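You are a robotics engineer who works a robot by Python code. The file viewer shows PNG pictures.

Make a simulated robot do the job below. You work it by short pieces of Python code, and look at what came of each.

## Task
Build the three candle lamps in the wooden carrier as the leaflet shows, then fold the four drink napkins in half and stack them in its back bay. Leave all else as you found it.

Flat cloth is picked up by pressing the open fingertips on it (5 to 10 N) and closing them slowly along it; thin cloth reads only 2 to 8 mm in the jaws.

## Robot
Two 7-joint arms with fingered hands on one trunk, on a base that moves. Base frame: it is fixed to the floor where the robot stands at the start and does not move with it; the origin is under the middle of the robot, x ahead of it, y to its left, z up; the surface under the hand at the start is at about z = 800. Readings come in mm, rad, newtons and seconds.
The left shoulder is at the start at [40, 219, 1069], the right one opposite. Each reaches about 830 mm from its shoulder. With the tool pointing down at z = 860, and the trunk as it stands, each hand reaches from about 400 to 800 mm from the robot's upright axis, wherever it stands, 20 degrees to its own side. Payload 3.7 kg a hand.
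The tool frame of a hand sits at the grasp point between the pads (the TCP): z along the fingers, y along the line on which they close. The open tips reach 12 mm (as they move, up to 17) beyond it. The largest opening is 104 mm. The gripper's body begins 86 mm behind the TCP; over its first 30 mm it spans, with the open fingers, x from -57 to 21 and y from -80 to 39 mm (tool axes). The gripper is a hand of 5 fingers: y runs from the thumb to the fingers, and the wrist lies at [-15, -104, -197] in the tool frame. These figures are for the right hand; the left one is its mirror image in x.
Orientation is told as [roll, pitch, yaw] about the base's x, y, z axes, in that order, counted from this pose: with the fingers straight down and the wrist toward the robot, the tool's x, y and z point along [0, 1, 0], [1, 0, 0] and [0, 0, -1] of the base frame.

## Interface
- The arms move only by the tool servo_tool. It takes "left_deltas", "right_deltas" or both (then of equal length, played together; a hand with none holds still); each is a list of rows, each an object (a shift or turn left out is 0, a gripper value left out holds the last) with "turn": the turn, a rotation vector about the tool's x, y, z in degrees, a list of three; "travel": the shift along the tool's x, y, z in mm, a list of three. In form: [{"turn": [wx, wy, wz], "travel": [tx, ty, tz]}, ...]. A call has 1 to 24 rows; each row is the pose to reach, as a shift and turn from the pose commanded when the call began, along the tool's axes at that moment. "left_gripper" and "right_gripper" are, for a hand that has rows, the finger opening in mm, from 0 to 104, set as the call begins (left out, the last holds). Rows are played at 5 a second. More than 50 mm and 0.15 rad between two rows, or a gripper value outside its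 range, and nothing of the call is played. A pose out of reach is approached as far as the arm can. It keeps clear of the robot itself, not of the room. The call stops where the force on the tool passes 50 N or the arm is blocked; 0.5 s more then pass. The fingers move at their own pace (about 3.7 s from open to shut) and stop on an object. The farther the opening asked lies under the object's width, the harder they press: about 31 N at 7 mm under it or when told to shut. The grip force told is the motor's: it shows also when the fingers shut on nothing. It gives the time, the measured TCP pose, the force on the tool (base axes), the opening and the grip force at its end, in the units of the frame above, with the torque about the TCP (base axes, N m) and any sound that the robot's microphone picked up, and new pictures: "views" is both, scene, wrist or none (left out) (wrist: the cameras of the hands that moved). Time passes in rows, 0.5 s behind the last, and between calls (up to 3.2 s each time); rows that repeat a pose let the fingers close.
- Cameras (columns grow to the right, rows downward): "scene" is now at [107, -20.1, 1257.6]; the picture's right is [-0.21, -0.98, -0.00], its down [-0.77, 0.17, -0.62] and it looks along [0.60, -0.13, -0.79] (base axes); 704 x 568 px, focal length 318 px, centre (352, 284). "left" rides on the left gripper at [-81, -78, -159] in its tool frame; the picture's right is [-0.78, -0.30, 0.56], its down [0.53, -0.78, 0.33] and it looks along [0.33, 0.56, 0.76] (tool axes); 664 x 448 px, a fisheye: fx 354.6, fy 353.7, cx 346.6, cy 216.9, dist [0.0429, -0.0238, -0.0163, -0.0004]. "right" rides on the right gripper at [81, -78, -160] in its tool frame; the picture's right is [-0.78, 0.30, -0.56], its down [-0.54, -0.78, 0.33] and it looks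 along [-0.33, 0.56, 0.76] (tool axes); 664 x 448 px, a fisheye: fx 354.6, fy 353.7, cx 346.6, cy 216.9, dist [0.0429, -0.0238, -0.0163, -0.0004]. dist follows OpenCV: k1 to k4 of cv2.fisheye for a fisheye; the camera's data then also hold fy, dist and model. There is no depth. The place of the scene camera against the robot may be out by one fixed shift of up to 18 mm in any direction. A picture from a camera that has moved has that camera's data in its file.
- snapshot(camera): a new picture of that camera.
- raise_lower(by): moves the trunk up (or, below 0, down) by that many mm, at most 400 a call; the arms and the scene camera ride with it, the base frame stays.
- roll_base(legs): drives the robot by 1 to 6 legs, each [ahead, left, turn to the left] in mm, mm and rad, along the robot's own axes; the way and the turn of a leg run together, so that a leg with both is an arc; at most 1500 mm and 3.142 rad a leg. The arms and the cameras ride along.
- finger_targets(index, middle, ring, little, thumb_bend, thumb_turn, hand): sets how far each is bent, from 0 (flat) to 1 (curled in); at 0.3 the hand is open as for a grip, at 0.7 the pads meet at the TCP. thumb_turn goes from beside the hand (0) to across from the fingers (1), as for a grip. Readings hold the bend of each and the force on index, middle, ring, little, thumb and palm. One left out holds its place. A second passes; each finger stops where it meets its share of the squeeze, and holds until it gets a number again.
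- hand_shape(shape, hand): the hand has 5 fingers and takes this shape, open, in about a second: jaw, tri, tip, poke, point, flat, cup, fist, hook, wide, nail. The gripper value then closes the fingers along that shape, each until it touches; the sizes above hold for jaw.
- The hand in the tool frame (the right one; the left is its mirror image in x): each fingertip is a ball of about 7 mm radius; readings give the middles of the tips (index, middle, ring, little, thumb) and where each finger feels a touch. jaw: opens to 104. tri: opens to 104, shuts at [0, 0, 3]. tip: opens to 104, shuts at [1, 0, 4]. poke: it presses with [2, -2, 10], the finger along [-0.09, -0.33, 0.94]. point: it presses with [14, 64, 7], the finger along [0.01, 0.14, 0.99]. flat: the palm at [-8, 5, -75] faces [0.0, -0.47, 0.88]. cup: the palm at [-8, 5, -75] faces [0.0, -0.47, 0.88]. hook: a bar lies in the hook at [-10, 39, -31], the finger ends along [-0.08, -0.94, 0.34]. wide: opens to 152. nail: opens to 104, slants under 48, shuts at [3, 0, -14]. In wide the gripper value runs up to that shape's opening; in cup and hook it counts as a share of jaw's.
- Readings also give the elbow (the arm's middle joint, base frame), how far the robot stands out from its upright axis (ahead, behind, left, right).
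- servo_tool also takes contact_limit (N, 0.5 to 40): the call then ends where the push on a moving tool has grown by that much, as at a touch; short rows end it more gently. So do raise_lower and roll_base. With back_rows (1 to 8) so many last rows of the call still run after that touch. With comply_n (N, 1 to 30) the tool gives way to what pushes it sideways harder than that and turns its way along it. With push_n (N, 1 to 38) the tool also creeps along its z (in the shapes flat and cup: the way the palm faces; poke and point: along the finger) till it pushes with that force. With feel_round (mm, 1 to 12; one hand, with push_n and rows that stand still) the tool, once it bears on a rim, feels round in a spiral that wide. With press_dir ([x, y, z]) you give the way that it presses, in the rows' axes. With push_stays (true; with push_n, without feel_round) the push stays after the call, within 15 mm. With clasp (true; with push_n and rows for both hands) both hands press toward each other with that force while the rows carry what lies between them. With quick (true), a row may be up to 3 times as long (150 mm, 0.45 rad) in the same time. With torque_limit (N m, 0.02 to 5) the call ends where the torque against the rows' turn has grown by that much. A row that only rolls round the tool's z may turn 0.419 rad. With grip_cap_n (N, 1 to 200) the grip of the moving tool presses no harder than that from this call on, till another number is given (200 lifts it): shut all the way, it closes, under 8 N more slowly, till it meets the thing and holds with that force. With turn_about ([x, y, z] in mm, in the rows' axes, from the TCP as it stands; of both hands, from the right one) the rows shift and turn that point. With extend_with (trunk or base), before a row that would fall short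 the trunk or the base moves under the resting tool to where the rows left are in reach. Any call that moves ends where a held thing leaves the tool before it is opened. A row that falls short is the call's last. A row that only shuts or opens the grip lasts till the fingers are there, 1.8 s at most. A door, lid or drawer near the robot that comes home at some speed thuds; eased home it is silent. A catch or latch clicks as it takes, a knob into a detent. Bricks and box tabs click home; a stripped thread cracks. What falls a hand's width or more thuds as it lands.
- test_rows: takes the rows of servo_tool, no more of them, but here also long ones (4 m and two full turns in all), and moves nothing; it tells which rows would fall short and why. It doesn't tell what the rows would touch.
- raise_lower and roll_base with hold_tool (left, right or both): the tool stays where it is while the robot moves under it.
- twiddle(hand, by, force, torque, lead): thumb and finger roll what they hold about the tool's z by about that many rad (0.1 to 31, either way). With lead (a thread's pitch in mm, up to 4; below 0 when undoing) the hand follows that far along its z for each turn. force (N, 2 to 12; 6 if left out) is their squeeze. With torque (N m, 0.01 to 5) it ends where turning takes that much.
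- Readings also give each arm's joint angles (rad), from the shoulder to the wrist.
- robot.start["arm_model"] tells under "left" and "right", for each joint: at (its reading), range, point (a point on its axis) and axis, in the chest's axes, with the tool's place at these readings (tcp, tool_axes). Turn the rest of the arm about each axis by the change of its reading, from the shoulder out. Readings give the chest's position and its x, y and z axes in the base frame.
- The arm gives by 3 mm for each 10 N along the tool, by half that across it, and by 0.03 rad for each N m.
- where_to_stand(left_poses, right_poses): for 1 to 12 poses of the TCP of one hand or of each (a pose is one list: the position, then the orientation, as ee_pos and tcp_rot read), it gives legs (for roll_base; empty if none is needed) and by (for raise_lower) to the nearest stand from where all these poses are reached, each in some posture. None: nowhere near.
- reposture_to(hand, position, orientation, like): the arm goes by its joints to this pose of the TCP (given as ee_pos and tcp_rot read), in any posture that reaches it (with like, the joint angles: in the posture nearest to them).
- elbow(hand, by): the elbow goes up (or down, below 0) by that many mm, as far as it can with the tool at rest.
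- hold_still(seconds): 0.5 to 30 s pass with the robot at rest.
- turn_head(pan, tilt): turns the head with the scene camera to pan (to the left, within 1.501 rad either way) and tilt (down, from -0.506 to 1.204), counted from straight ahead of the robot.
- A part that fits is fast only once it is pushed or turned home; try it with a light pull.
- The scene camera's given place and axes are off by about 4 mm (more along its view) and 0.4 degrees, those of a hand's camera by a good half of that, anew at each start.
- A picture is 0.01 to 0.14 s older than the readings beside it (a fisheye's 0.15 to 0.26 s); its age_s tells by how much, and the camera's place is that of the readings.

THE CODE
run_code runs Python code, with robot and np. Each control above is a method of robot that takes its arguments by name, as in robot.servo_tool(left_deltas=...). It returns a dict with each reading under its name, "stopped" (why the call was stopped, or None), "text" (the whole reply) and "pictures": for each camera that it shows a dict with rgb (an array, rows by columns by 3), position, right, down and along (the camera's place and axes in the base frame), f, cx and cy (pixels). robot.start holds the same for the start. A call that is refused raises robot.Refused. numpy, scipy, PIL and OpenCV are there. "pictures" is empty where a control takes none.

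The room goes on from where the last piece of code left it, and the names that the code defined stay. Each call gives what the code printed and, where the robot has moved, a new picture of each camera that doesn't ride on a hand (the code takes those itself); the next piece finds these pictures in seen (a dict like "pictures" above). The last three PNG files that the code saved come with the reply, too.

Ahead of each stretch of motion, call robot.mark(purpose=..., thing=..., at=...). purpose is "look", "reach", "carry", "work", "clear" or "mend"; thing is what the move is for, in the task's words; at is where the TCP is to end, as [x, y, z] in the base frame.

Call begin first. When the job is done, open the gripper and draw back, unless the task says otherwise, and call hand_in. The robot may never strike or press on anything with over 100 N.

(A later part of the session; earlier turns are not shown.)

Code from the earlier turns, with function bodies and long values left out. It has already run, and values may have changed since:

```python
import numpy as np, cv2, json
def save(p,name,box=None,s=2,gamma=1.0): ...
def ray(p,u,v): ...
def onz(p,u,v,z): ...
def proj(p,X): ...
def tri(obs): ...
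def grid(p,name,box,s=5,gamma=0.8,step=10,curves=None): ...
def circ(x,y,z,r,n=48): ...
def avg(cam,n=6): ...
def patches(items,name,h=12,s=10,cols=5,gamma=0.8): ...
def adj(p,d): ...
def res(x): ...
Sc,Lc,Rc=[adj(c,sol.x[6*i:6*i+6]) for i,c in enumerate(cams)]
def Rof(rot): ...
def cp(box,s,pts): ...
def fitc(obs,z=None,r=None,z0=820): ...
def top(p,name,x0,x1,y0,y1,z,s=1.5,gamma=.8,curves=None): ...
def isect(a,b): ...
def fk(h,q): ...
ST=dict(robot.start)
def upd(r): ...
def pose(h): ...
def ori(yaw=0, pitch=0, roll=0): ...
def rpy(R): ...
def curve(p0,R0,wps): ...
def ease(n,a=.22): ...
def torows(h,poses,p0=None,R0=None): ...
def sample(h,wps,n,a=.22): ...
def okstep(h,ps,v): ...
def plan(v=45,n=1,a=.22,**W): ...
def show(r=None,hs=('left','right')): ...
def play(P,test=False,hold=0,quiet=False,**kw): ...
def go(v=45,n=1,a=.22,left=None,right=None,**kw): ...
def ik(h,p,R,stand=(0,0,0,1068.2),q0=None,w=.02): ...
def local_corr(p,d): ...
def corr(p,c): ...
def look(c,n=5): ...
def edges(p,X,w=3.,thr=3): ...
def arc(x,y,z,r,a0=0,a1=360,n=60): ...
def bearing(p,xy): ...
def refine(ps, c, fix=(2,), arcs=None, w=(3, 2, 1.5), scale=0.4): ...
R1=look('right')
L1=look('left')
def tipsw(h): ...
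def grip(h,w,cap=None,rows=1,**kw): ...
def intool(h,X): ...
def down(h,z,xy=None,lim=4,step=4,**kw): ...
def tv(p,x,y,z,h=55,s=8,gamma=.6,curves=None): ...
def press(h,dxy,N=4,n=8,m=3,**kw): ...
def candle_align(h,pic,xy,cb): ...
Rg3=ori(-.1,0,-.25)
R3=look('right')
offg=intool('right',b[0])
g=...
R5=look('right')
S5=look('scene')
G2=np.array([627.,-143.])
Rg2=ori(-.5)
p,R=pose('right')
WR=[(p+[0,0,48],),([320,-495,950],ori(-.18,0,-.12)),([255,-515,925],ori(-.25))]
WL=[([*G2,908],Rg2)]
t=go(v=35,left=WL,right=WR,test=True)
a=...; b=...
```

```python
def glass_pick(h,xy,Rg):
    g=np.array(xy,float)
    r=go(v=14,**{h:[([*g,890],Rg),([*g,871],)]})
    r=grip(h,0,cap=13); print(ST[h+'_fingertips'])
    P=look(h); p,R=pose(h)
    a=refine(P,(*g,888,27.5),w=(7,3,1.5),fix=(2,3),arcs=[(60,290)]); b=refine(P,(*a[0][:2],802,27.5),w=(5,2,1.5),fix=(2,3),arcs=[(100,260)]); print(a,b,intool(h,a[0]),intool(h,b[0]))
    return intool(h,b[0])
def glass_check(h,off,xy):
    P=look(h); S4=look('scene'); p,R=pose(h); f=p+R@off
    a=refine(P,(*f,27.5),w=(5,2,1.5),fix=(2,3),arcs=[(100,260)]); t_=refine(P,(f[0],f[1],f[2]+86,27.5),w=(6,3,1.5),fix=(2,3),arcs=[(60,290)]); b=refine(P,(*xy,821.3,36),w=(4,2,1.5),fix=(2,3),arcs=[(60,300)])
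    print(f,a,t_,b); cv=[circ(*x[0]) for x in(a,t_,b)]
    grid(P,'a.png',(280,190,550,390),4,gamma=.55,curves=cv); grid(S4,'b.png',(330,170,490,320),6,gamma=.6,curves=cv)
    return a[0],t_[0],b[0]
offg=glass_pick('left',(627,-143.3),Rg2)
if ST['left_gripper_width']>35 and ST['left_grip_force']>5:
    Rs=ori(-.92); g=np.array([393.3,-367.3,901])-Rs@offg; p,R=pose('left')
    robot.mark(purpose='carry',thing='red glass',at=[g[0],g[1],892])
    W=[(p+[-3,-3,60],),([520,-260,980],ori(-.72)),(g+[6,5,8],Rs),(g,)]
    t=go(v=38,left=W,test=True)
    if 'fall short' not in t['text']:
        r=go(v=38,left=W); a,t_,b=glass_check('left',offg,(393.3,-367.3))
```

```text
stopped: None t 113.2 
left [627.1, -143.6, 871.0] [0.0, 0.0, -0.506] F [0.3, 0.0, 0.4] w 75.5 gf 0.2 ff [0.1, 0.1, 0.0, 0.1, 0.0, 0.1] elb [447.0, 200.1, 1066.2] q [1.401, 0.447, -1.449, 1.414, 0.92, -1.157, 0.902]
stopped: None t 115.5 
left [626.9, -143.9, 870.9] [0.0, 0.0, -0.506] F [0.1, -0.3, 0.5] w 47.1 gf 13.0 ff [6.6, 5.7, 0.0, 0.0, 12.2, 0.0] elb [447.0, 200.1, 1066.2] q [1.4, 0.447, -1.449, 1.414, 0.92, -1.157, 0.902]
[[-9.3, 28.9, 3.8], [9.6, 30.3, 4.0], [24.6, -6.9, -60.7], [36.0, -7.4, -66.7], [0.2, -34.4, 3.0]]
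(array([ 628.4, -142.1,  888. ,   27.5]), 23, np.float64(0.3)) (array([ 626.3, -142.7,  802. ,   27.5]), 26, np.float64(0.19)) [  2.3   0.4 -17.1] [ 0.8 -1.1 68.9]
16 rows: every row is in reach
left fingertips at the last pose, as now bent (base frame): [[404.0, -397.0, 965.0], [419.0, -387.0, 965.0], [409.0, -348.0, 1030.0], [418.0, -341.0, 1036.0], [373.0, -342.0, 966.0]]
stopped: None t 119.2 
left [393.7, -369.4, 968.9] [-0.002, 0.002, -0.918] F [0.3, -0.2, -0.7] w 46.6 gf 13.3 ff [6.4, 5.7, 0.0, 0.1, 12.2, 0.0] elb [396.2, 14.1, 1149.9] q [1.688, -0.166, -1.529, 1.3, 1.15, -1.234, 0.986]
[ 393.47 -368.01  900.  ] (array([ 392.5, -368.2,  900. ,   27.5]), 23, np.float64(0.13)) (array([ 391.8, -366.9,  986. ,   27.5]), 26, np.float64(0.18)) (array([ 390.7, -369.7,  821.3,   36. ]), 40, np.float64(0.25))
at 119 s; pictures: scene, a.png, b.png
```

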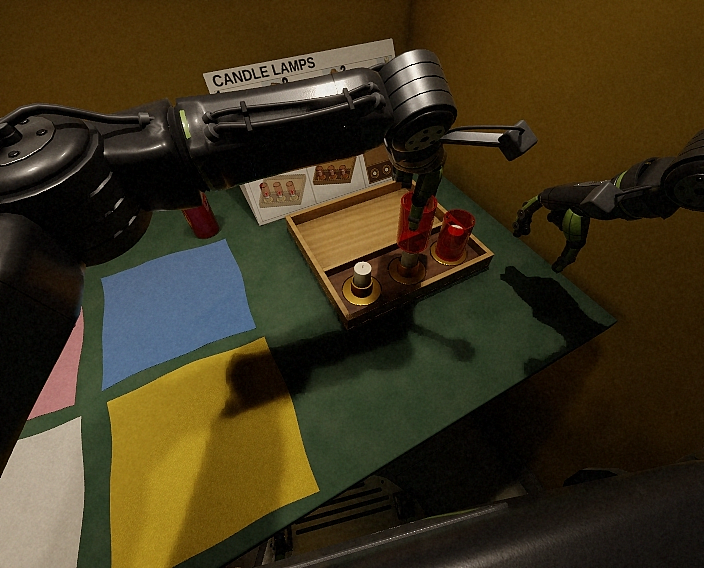

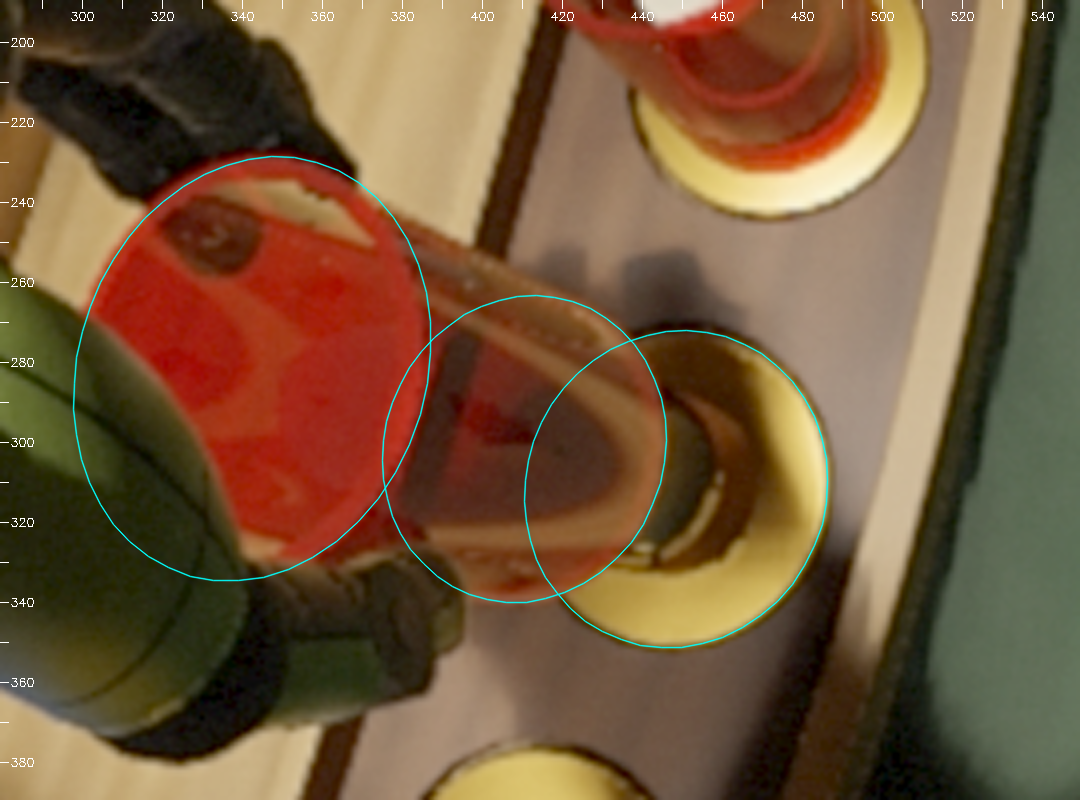

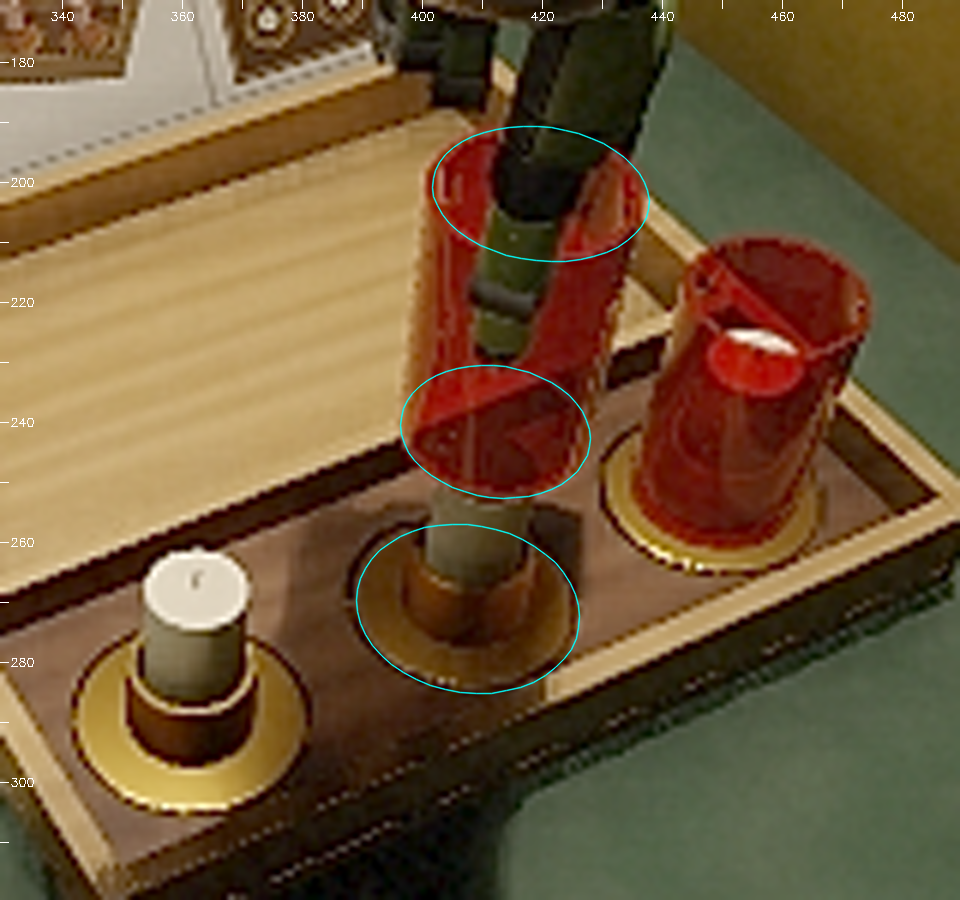

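```python
p,R=pose('left')
r=down('left',885,p[:2]+[-.5,-.3],lim=4,step=5)
L5=look('left'); S5=look('scene')
grid(L5,'a.png',(280,190,510,390),4,gamma=.55); grid(S5,'b.png',(330,190,490,320),5,gamma=.6)
```

```text
stopped: stopped in row 17 (left hand): the force on the tool changed by as much as was asked; the commanded pose now lies on the row's line, as far along as the tool got t 123.2 
left [393.7, -369.7, 893.0] [-0.002, 0.002, -0.917] F [0.0, -0.4, 0.3] w 46.6 gf 13.0 ff [6.7, 6.0, 0.0, 0.0, 12.4, 0.1] elb [398.0, 13.1, 1109.0] q [1.559, -0.169, -1.632, 1.309, 1.023, -1.141, 1.054]
at 123 s; pictures: scene, a.png, b.png
```

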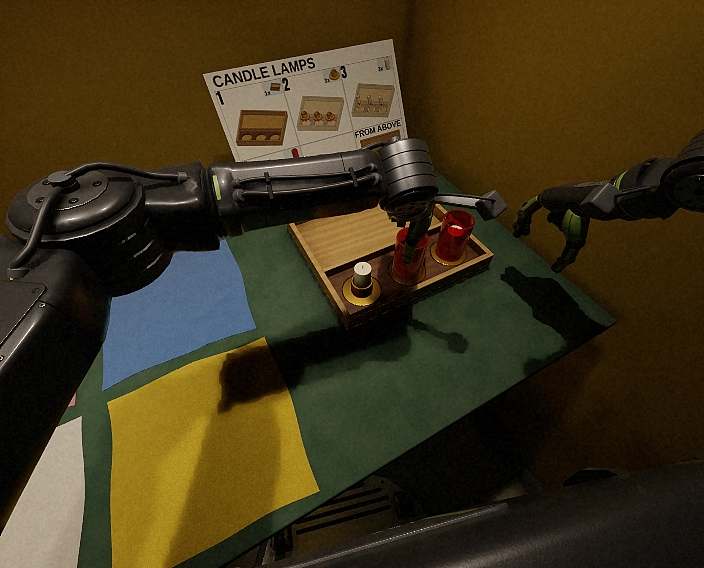

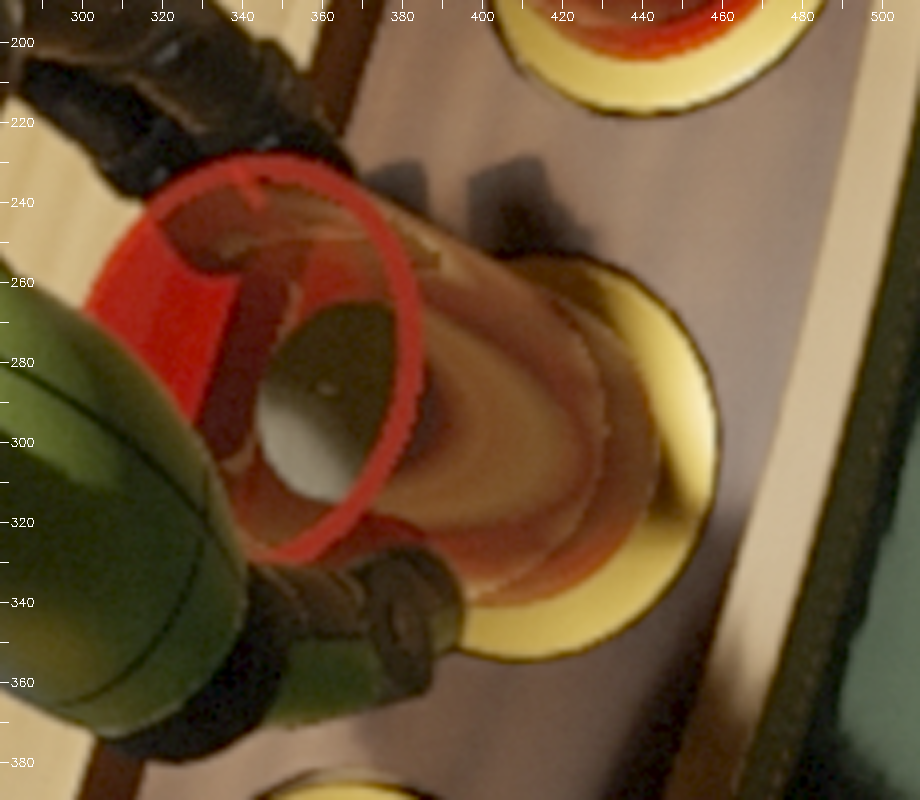

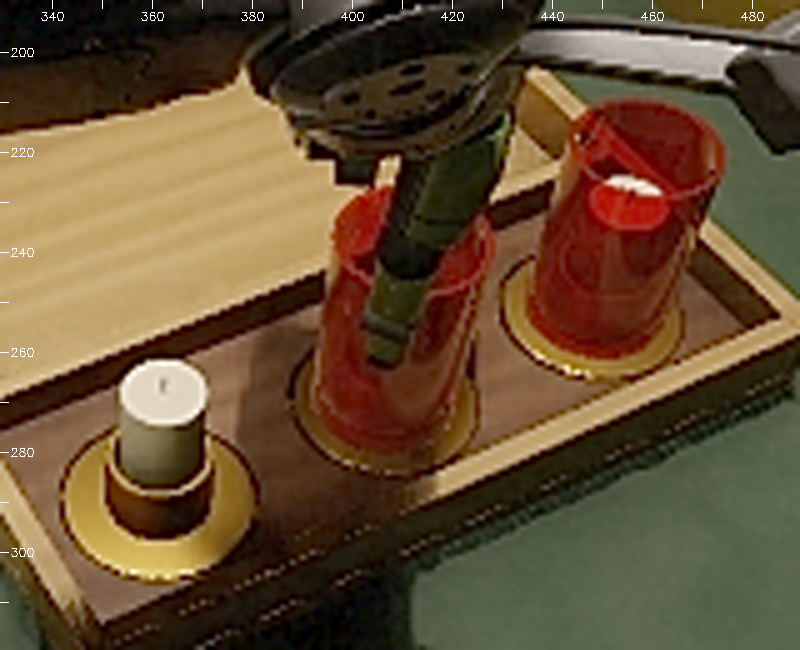

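```python
robot.mark(purpose='clear',thing='red glass',at=[394,-370,942])
r=grip('left',72)
G1=np.array([748.5,-73.5]); Rg1=ori(-.35)
robot.mark(purpose='reach',thing='red glass',at=[749,-74,871])
p,R=pose('left')
W=[(p+[0,0,48],),([560,-205,965],ori(-.6)),([735,-80,935],Rg1),([749,-73.7,908],)]
t=go(left=W,test=True)
if 'fall short' not in t['text']:
    r=go(left=W)
    L2=look('left')
    a=refine(L2,(*G1,888,27.5),w=(8,4,2),fix=(2,3)); b=refine(L2,(*G1,802,27.5),w=(6,3,2),fix=(2,3),arcs=[(100,260)]); print(a,b)
    if a[2]<.4 and np.linalg.norm(a[0][:2]-G1)<6:
        offg=glass_pick('left',a[0][:2]+[1,-.3],Rg1)
        if ST['left_gripper_width']>35 and ST['left_grip_force']>5:
            Rs=ori(-.7); g=np.array([401.5,-268.,901])-Rs@offg; p,R=pose('left')
            robot.mark(purpose='carry',thing='red glass',at=[g[0],g[1],892])
            W=[(p+[-5,-1,55],),([560,-165,975],ori(-.55)),(g+[8,4,8],Rs),(g,)]
            t=go(v=40,left=W,test=True)
            if 'fall short' not in t['text']:
                r=go(v=40,left=W); a,t_,b=glass_check('left',offg,(401.5,-268))
```

```text
stopped: None t 124.5 
left [393.5, -369.2, 892.3] [-0.002, 0.0, -0.917] F [0.0, -0.2, 0.2] w 72.2 gf 0.1 ff [0.1, 0.0, 0.0, 0.0, 0.0, 0.0] elb [398.0, 14.0, 1108.9] q [1.557, -0.166, -1.632, 1.314, 1.021, -1.141, 1.058]
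19 rows: every row is in reach
left fingertips at the last pose, as now bent (base frame): [[786.0, -96.0, 906.0], [792.0, -80.0, 906.0], [751.0, -48.0, 967.0], [753.0, -37.0, 974.0], [707.0, -58.0, 907.0]]
stopped: None t 128.8 
left [749.2, -73.3, 910.0] [0.005, 0.0, -0.354] F [0.2, -0.1, 0.2] w 72.2 gf 0.1 ff [0.1, 0.0, 0.0, 0.0, 0.0, 0.0] elb [451.1, 189.1, 1106.0] q [1.545, 0.417, -1.529, 0.935, 1.175, -1.031, 0.614]
(array([748.6, -73.2, 888. ,  27.5]), 30, np.float64(0.22)) (array([748. , -75.1, 802. ,  27.5]), 26, np.float64(0.26))
stopped: None t 129.8 
left [749.0, -73.6, 871.0] [0.0, 0.004, -0.344] F [0.2, 0.1, 0.4] w 72.2 gf 0.0 ff [0.0, 0.0, 0.1, 0.1, 0.0, 0.0] elb [450.2, 187.0, 1086.0] q [1.478, 0.408, -1.532, 0.918, 1.136, -0.974, 0.641]
stopped: None t 131.5 
left [749.1, -73.5, 871.2] [-0.002, 0.004, -0.344] F [0.0, 0.0, 0.4] w 47.5 gf 13.2 ff [6.4, 6.3, 0.0, 0.0, 13.0, 0.0] elb [450.2, 187.0, 1086.0] q [1.478, 0.41, -1.532, 0.918, 1.136, -0.974, 0.639]
[[-9.5, 29.9, 3.7], [9.3, 30.1, 4.5], [25.1, -7.0, -59.8], [36.0, -7.9, -66.4], [-0.2, -33.2, 2.7]]
(array([749.6, -73.3, 888. ,  27.5]), 21, np.float64(0.22)) (array([747.4, -73.5, 802. ,  27.5]), 25, np.float64(0.19)) [  0.3   0.3 -16.8] [-0.4 -1.3 69.2]
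18 rows: every row is in reach
left fingertips at the last pose, as now bent (base frame): [[419.0, -294.0, 964.0], [431.0, -280.0, 964.0], [412.0, -244.0, 1028.0], [419.0, -235.0, 1034.0], [377.0, -246.0, 965.0]]
stopped: None t 135.6 
left [401.9, -268.1, 968.6] [0.004, -0.004, -0.702] F [0.0, -0.1, -0.6] w 47.1 gf 12.7 ff [6.1, 6.4, 0.0, 0.0, 12.8, 0.1] elb [432.2, 89.0, 1158.0] q [1.709, 0.094, -1.539, 1.728, 1.084, -1.419, 1.33]
[ 401.04 -267.53  899.39] (array([ 399.9, -267.9,  899.4,   27.5]), 24, np.float64(0.31)) (array([ 398.2, -267.4,  985.4,   27.5]), 27, np.float64(0.27)) (array([ 400.5, -269.8,  821.3,   36. ]), 39, np.float64(0.2))
at 136 s; pictures: scene, a.png, b.png
```

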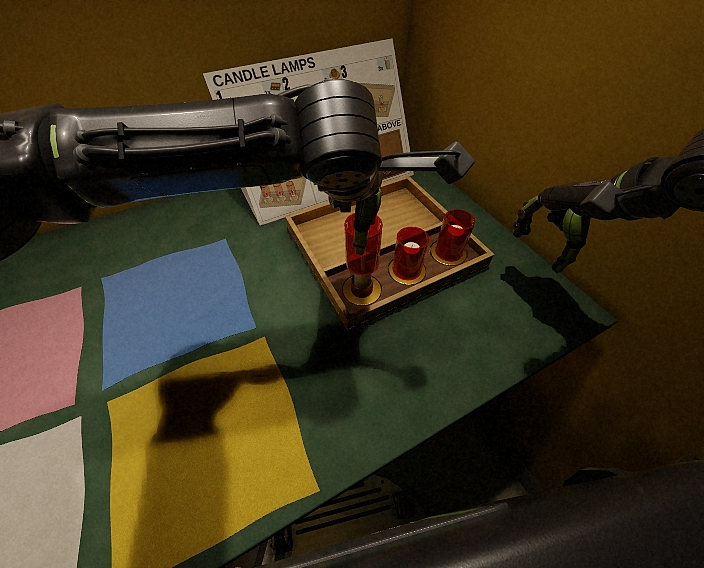

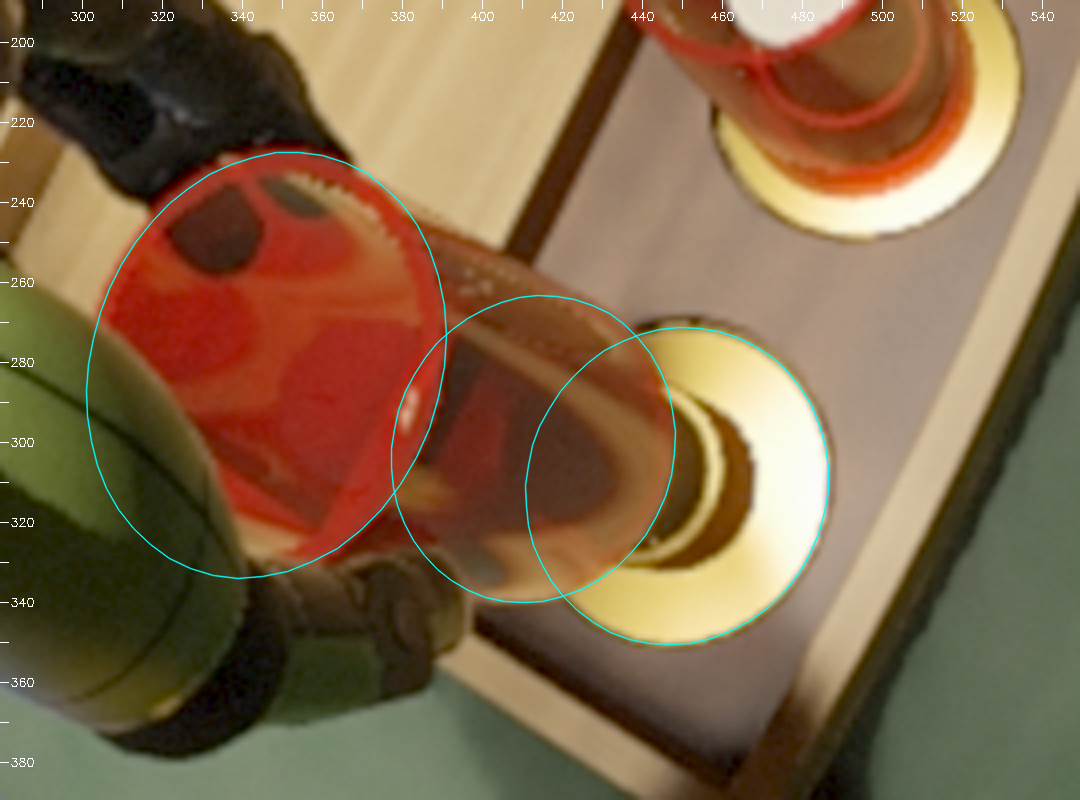

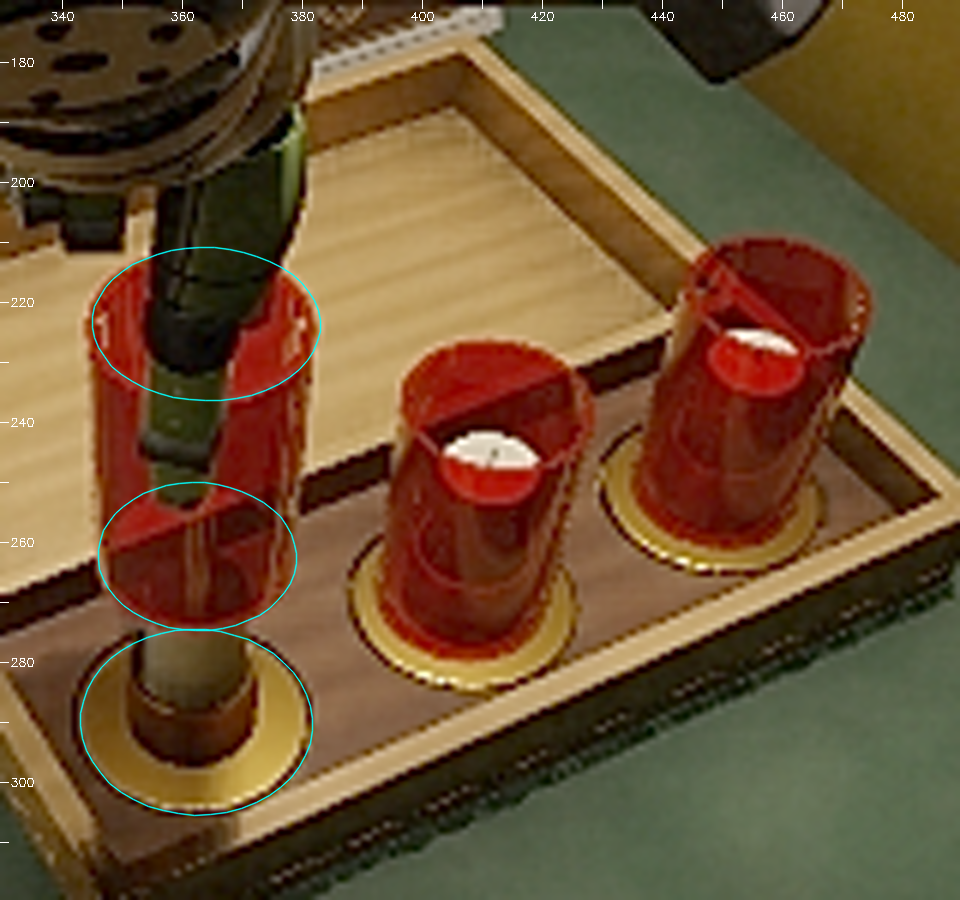

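```python
p,R=pose('left')
r=down('left',885,p[:2]+[1.5,-.6],lim=4,step=5)
L5=look('left'); S5=look('scene')
grid(L5,'a.png',(280,190,510,390),4,gamma=.55); grid(S5,'b.png',(320,190,490,330),5,gamma=.6)
```

```text
stopped: stopped in row 17 (left hand): the force on the tool changed by as much as was asked; the commanded pose now lies on the row's line, as far along as the tool got t 139.6 
left [403.9, -269.4, 893.9] [0.004, -0.002, -0.702] F [0.5, -0.1, 0.9] w 47.1 gf 12.8 ff [6.4, 6.6, 0.1, 0.0, 12.8, 0.0] elb [434.0, 86.0, 1115.8] q [1.6, 0.089, -1.653, 1.73, 0.946, -1.337, 1.395]
at 140 s; pictures: scene, a.png, b.png
```

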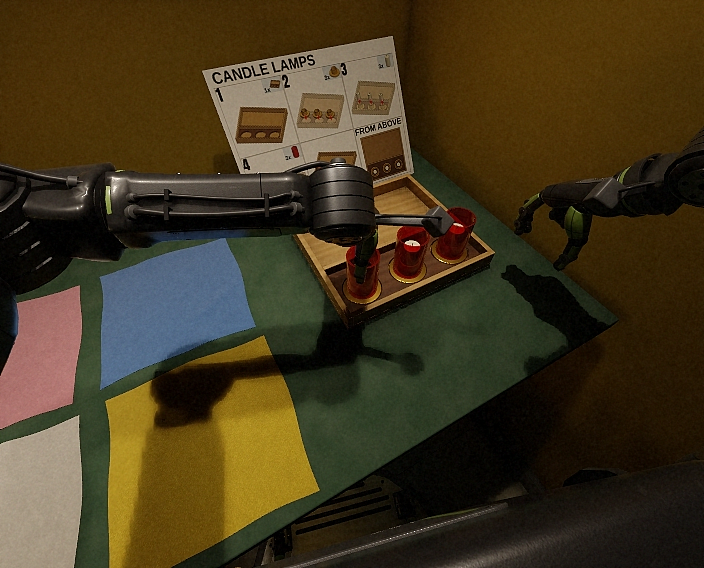

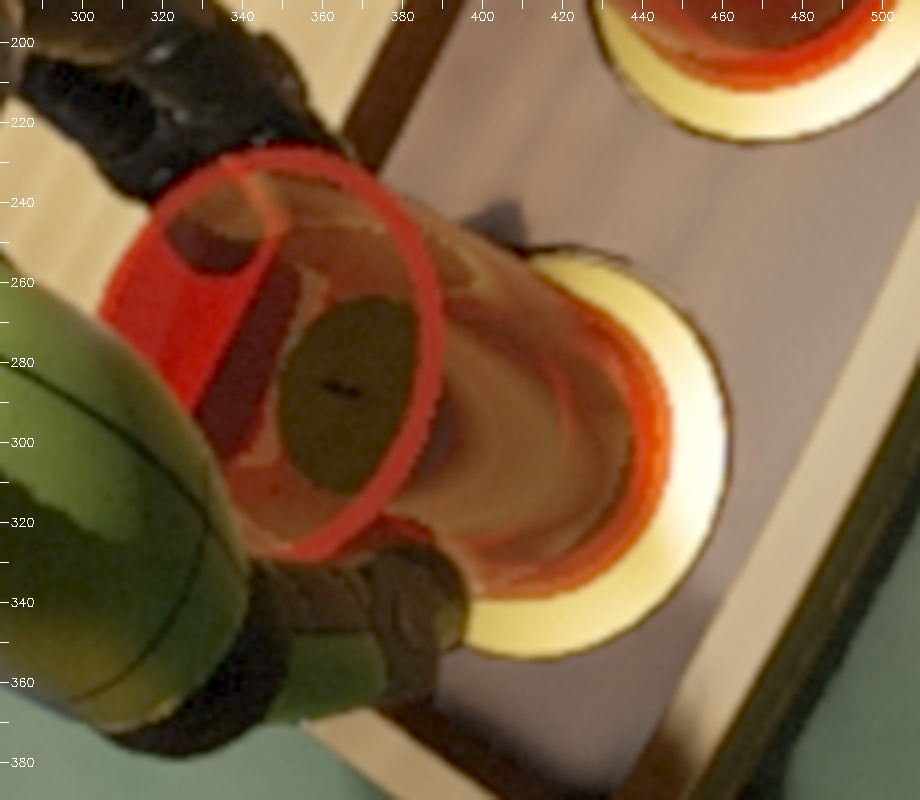

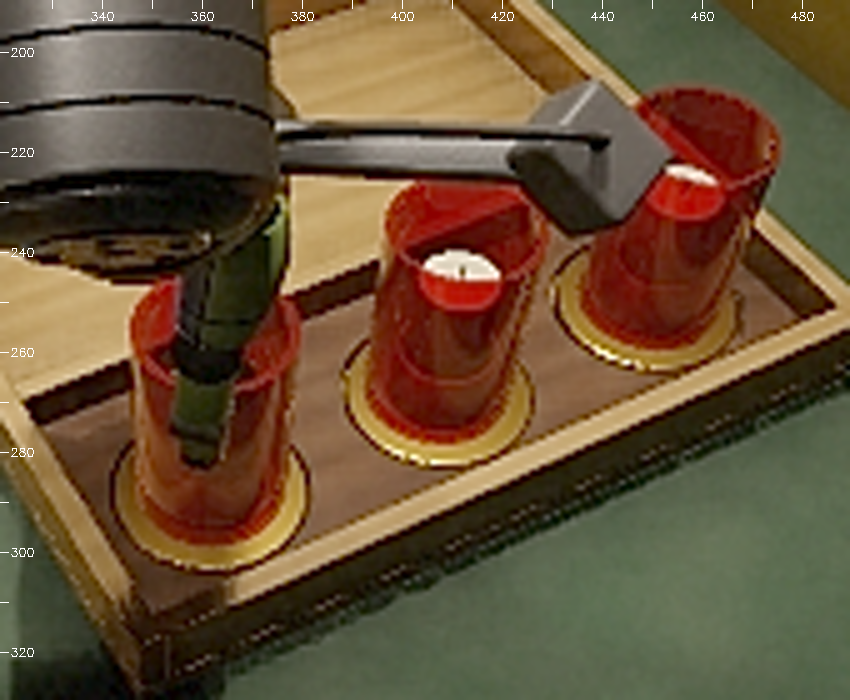

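```python
def polyline(cs,n=40):
    cs=np.array(cs,float); return [np.c_[np.linspace(cs[i],cs[(i+1)%4],n),np.full(n,801.8)] for i in range(4)]
NAP=dict(blue=[[447,-73],[699,-102],[725,146],[472,175]],yel=[[172,-49],[423,-79],[449,171],[197,198]],pink=[[471,213],[723,183],[748,431],[495,458]],white=[[196,234],[447,206],[473,454],[221,483]])
TH=-.105; EX=np.array([np.cos(TH),np.sin(TH),0]); EY=np.array([-np.sin(TH),np.cos(TH),0])
def outline(p,cs,z=801.8,w=7):
    c=np.r_[np.mean(cs,0),z]; out=[]
    for e in polyline(cs):
        e[:,2]=z; E=edges(p,e[1:-1],w,thr=8); Q=np.array([onz(p,u,v,z) for u,v in E]).reshape(-1,3)-c; out.append(np.c_[Q@EX,Q@EY])
    return c,out
for nm in NAP:
    c,o=outline(Sc,NAP[nm],w=5); print(nm,c)
    for side,k in((1,'far'),(3,'near')):
        q=o[side]; print('  ',k,[np.median(q[np.abs(q[:,1]-y)<14,0]).round(1) if (np.abs(q[:,1]-y)<14).any() else None for y in(-110,-80,-50,-20,20,50,80,110)])
    print('   right',np.median(o[0][:,1]).round(1),'left',np.median(o[2][:,1]).round(1) if len(o[2]) else None)
print([onz(L1,u,v,841.5).round(1) for u,v in[(581.5,24.5),(456,174),(553.5,258)]])
print([onz(R1,u,v,840.5).round(1) for u,v in[(134,10.5),(341,101.5),(327,207),(55.5,104)]],[onz(R1,u,v,813.5).round(1) for u,v in[(130,21.5),(332,107.5)]])
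top(Sc,'a.png',150,780,-130,500,801.8,1.8)
```

```text
blue [585.75  36.5  801.8 ]
   far [np.float64(127.1), np.float64(127.6), np.float64(130.7), np.float64(134.3), np.float64(134.3), np.float64(130.6), np.float64(128.8), np.float64(124.3)]
   near [np.float64(-124.6), np.float64(-121.6), np.float64(-119.5), np.float64(-120.8), np.float64(-120.8), np.float64(-119.5), np.float64(-120.8), np.float64(-124.8)]
   right -127.0 left 123.5
yel [310.25  60.25 801.8 ]
   far [np.float64(126.5), np.float64(126.1), np.float64(129.3), np.float64(133.0), np.float64(133.1), np.float64(130.4), np.float64(127.5), np.float64(126.4)]
   near [np.float64(-124.4), np.float64(-121.8), np.float64(-121.3), np.float64(-121.5), np.float64(-121.7), None, np.float64(-121.8), np.float64(-124.4)]
   right -127.2 left 122.7
pink [609.25 321.25 801.8 ]
   far [np.float64(127.1), np.float64(126.6), np.float64(128.6), np.float64(133.7), np.float64(133.5), np.float64(130.3), np.float64(127.5), np.float64(126.6)]
   near [np.float64(-124.6), np.float64(-121.1), np.float64(-119.6), np.float64(-121.0), np.float64(-120.8), np.float64(-119.7), np.float64(-120.5), np.float64(-124.7)]
   right -127.5 left 122.0
white [334.25 344.25 801.8 ]
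   far [np.float64(126.4), np.float64(126.1), np.float64(129.1), np.float64(133.7), np.float64(132.8), np.float64(129.5), np.float64(127.0), np.float64(126.3)]
   near [np.float64(-124.3), np.float64(-121.4), None, np.float64(-121.8), np.float64(-122.0), None, None, None]
   right -127.4 left 120.1
[array([ 611.7, -543. ,  841.5]), array([ 627.7, -237.7,  841.5]), array([ 465.6, -225.2,  841.5])]
[array([ 630.7, -248.1,  840.5]), array([ 607.3, -538. ,  840.5]), array([ 446.5, -522.6,  840.5]), array([ 473.6, -224.5,  840.5])] [array([ 639.6, -243.1,  813.5]), array([ 617.9, -540.2,  813.5])]
at 140 s; pictures: a.png
```

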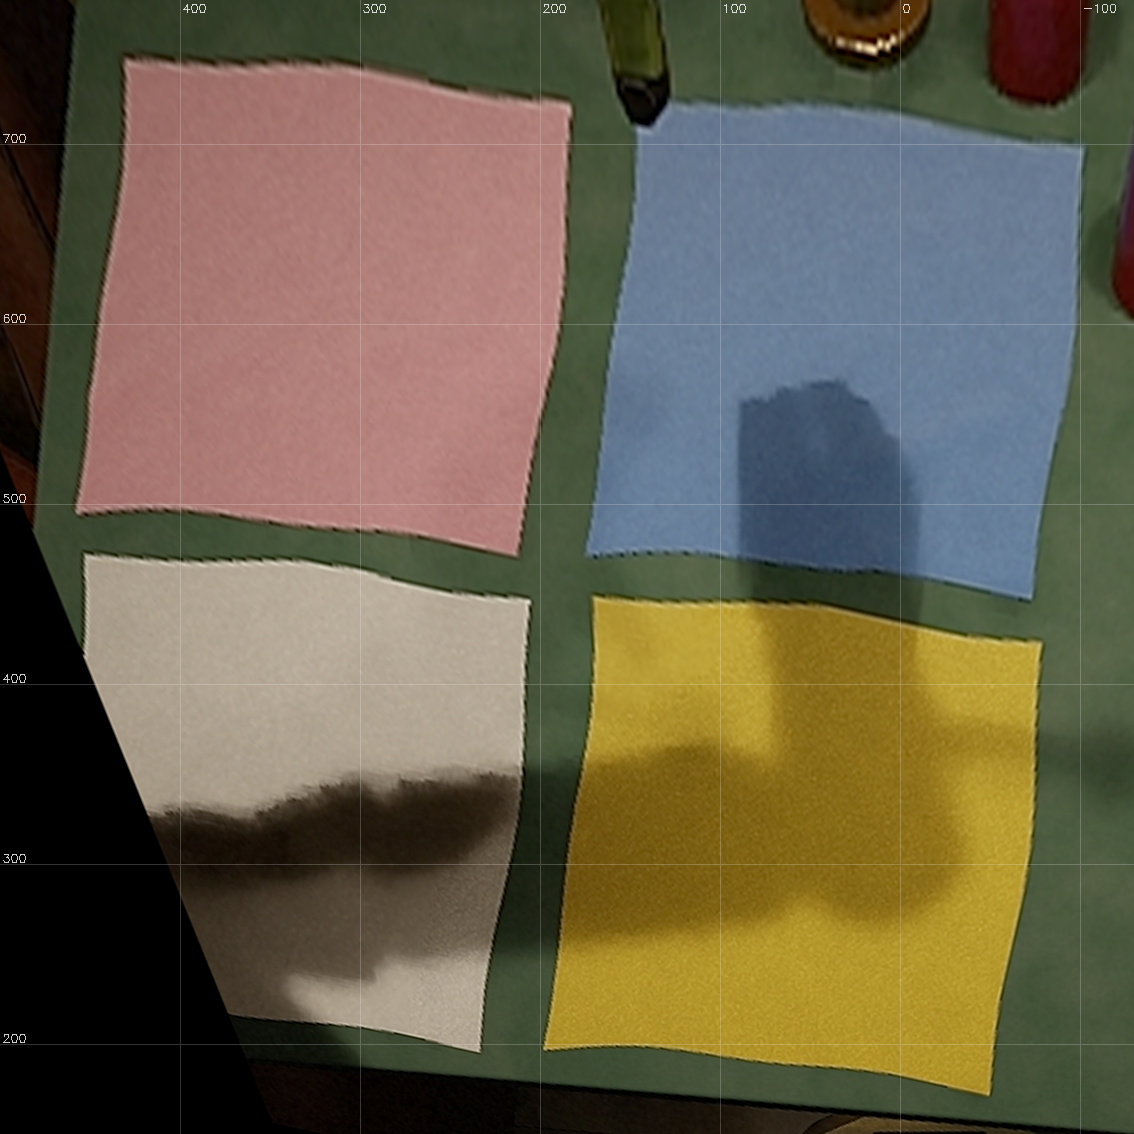

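```python
robot.mark(purpose='clear',thing='red glass',at=[404,-269,942])
r=grip('left',70)
HALF=93; ROLL=.18
def hands(c,th,z,pitch=-.02,half=None,roll=None):
    half=half or HALF; roll=ROLL if roll is None else roll; ey=np.array([-np.sin(th),np.cos(th),0]); c=np.array([c[0],c[1],z],float)
    return dict(left=(c+half*ey,ori(th,pitch,-roll)),right=(c-half*ey,ori(th,pitch,roll)))
CN={k:np.mean(v,0)+2*EX[:2]-1.5*EY[:2] for k,v in NAP.items()}
BAY=np.array([544.3,-382.5]); TB=-.09; BX=np.array([np.cos(TB),np.sin(TB)]); BY=np.array([-np.sin(TB),np.cos(TB)])
stand=(18,-3.5,-.352,1112)
H=hands(CN['blue'],TH,845)
for nm,Hh in dict(blue=H,bay0=hands(BAY-65*BX,TB,980),bay1=hands(BAY+45*BX,TB,830,-.25),bay2=hands(BAY+65*BX,TB,980)).items():
    for h in Hh: print(nm,h,ik(h,*Hh[h],stand))
p,R=pose('left')
WL=[(p+[0,0,50],),([480,-100,960],ori(-.45,0,-.05)),([580,100,915],ori(-.15,-.02,-.15)),H['left']]
WR=[([300,-470,975],ori(-.15)),([400,-320,985],ori(-.05,0,.1)),([545,-110,930],ori(-.1,-.02,.18)),H['right']]
P=plan(45,left=WL,right=WR)
def camgap(P):
    out=[]
    for (pl,Rl),(pr,Rr_) in zip(P['left'],P['right']): out.append(np.linalg.norm(pl+Rl@[-81,-78,-159]-pr-Rr_@[81,-78,-160]))
    return np.round(out)
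print(camgap(P)); t=play(P,test=True)
```

```text
stopped: None t 140.7 
left [403.3, -268.6, 893.5] [0.004, -0.004, -0.702] F [0.2, -0.2, 0.4] w 69.5 gf 0.0 ff [0.0, 0.0, 0.0, 0.1, 0.1, 0.1] elb [433.9, 87.0, 1115.8] q [1.599, 0.091, -1.655, 1.735, 0.942, -1.339, 1.398]
blue left {'err': 0.0, 'q': array([ 1.48,  1.27, -1.74,  1.97,  0.87, -0.9 ,  1.29]), 'elbow': array([ 341.,  430., 1099.]), 'wrist': array([ 495.,  188., 1034.])}
blue right {'err': 202.6, 'q': array([-1.1 ,  2.52,  0.9 ,  2.04,  0.73, -0.41,  1.85]), 'elbow': array([ 151., -468., 1223.]), 'wrist': array([ 329., -279., 1087.])}
bay0 left {'err': 0.0, 'q': array([ 1.68,  0.01, -1.53,  1.42,  1.  , -1.54,  1.73]), 'elbow': array([ 423.,   66., 1150.]), 'wrist': array([ 385., -225., 1169.])}
bay0 right {'err': 0.0, 'q': array([ 1.19,  0.88, -0.78,  1.48,  1.29, -1.34,  0.23]), 'elbow': array([  92., -512., 1047.]), 'wrist': array([ 359., -509., 1169.])}
bay1 left {'err': 0.0, 'q': array([ 1.41, -0.04, -1.76,  1.09,  0.56, -1.16,  1.77]), 'elbow': array([ 414.,   52., 1058.]), 'wrist': array([ 454., -231.,  990.])}
bay1 right {'err': 0.0, 'q': array([ 1.  ,  0.62, -0.83,  1.05,  1.24, -0.76, -0.09]), 'elbow': array([ 140., -463.,  980.]), 'wrist': array([ 428., -516.,  990.])}
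bay2 left {'err': 0.0, 'q': array([ 1.66, -0.09, -1.53,  0.83,  1.04, -1.27,  1.31]), 'elbow': array([ 410.,   37., 1143.]), 'wrist': array([ 514., -236., 1169.])}
bay2 right {'err': 0.0, 'q': array([ 1.46,  0.43, -0.86,  0.65,  1.23, -1.23, -0.12]), 'elbow': array([ 219., -433., 1094.]), 'wrist': array([ 488., -521., 1169.])}
[158. 145. 128. 113. 108. 111. 118. 123. 120. 116. 114. 112. 110. 107. 102.  95.  90.  87.  84.]
19 rows: every row is in reach
left fingertips at the last pose, as now bent (base frame): [[638.0, 113.0, 842.0], [640.0, 131.0, 839.0], [594.0, 163.0, 898.0], [594.0, 176.0, 901.0], [555.0, 131.0, 840.0]]
right fingertips at the last pose, as now bent (base frame): [[621.0, -52.0, 843.0], [619.0, -69.0, 840.0], [566.0, -91.0, 895.0], [564.0, -103.0, 899.0], [535.0, -52.0, 841.0]]
at 141 s; pictures: scene
```

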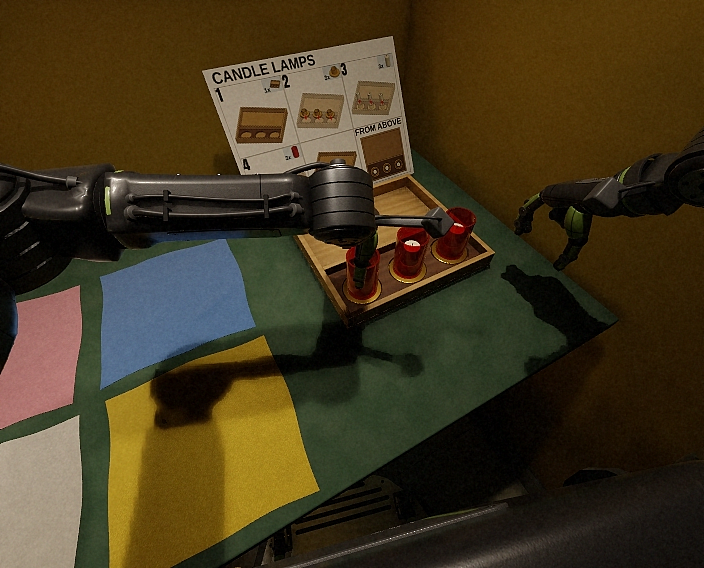

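```python
robot.mark(purpose='reach',thing='drink napkin',at=[597,127,812])
r=play(P)
LN=look('left'); RN=look('right'); SN=look('scene')
def napfit(p,nm,z=801.8,w=10):
    c,o=outline(p,NAP[nm],z,w); c0,o0=outline(Sc,NAP[nm],801.8,5)
    out={}
    for side,k,ax in((1,'far',0),(3,'near',0),(0,'right',1),(2,'left',1)):
        ref=TPL[side]; q=o[side]
        if len(q)<3: continue
        d=q[:,ax]-np.interp(q[:,1-ax],ref[:,1-ax],ref[:,ax]); m=np.median(d); good=np.abs(d-m)<1.5
        out[k]=(round(float(m),1),int(good.sum()),round(float(q[good,1-ax].mean())) if good.any() else None)
    return out
_,oy=outline(Sc,NAP['yel'],801.8,5); _,op=outline(Sc,NAP['pink'],801.8,5)
TPL={}
for side in range(4):
    q=np.vstack([oy[side],op[side]]); ax=0 if side in(1,3) else 1; s=np.arange(-120,121,15.)
    v=np.array([np.median(q[np.abs(q[:,1-ax]-x)<12,ax]) for x in s]); TPL[side]=np.c_[v,s] if ax==0 else np.c_[s,v]
print({k:v.round(1)[:,0 if k in(1,3) else 1] for k,v in TPL.items()})
for n_,p_ in(('L',LN),('R',RN),('S',SN)): print(n_,napfit(p_,'blue'))
cv=polyline(NAP['blue'])
grid(LN,'a.png',(0,0,664,448),2,gamma=.7,curves=cv); grid(RN,'b.png',(0,0,664,448),2,gamma=.7,curves=cv)
```

```text
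stopped: None t 146.7 
left [597.5, 127.0, 844.0] [-0.183, -0.021, -0.107] F [0.1, -0.1, 0.3] w 71.1 gf 0.0 ff [0.1, 0.0, 0.0, 0.1, 0.0, 0.0] elb [338.1, 431.0, 1091.1] q [1.417, 1.279, -1.644, 1.986, 0.873, -0.923, 1.265]
right [578.5, -57.3, 844.6] [0.178, -0.019, -0.103] F [-0.1, 0.4, 0.1] w 69.5 gf 0.0 ff [0.1, 0.1, 0.0, 0.0, 0.0, 0.1] elb [265.9, -311.0, 997.1] q [1.192, 0.01, -1.292, 1.339, 0.653, -1.234, 1.093]
{0: array([-122.9, -123. , -123.2, -123.9, -125.2, -126.7, -128.6, -130.6, -131.4, -131.8, -131.7, -130.5, -129.4, -128.3, -126.8, -126.2, -125.9]), 1: array([127.2, 126.6, 126.3, 126.6, 127.9, 129.8, 131.9, 134. , 134.3, 133.9, 132.3, 130.9, 129.4, 127.5, 126.8, 126.6, 126.4]), 2: array([124. , 123.5, 123.1, 122.7, 122.9, 122.9, 122.8, 122.7, 122.2, 120.9, 120. , 118.9, 118.4, 118.8, 119.8, 121.5, 122.7]), 3: array([-124.9, -124.4, -122.1, -120.9, -119.7, -120. , -121. , -121.3, -121.2, -120.9, -120.4, -119.9, -119.8, -120.2, -122.1, -123.7, -125.6])}
L {'far': (4.3, 35, -11), 'right': (7.0, 3, 72), 'left': (2.3, 14, -9)}
R {'far': (1.4, 36, 6), 'right': (0.7, 14, -4), 'left': (0.6, 12, 30)}
S {'far': (-2.8, 27, 14), 'near': (-2.8, 24, -2), 'right': (0.0, 12, -77), 'left': (0.1, 18, -45)}
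at 147 s; pictures: scene, a.png, b.png
```

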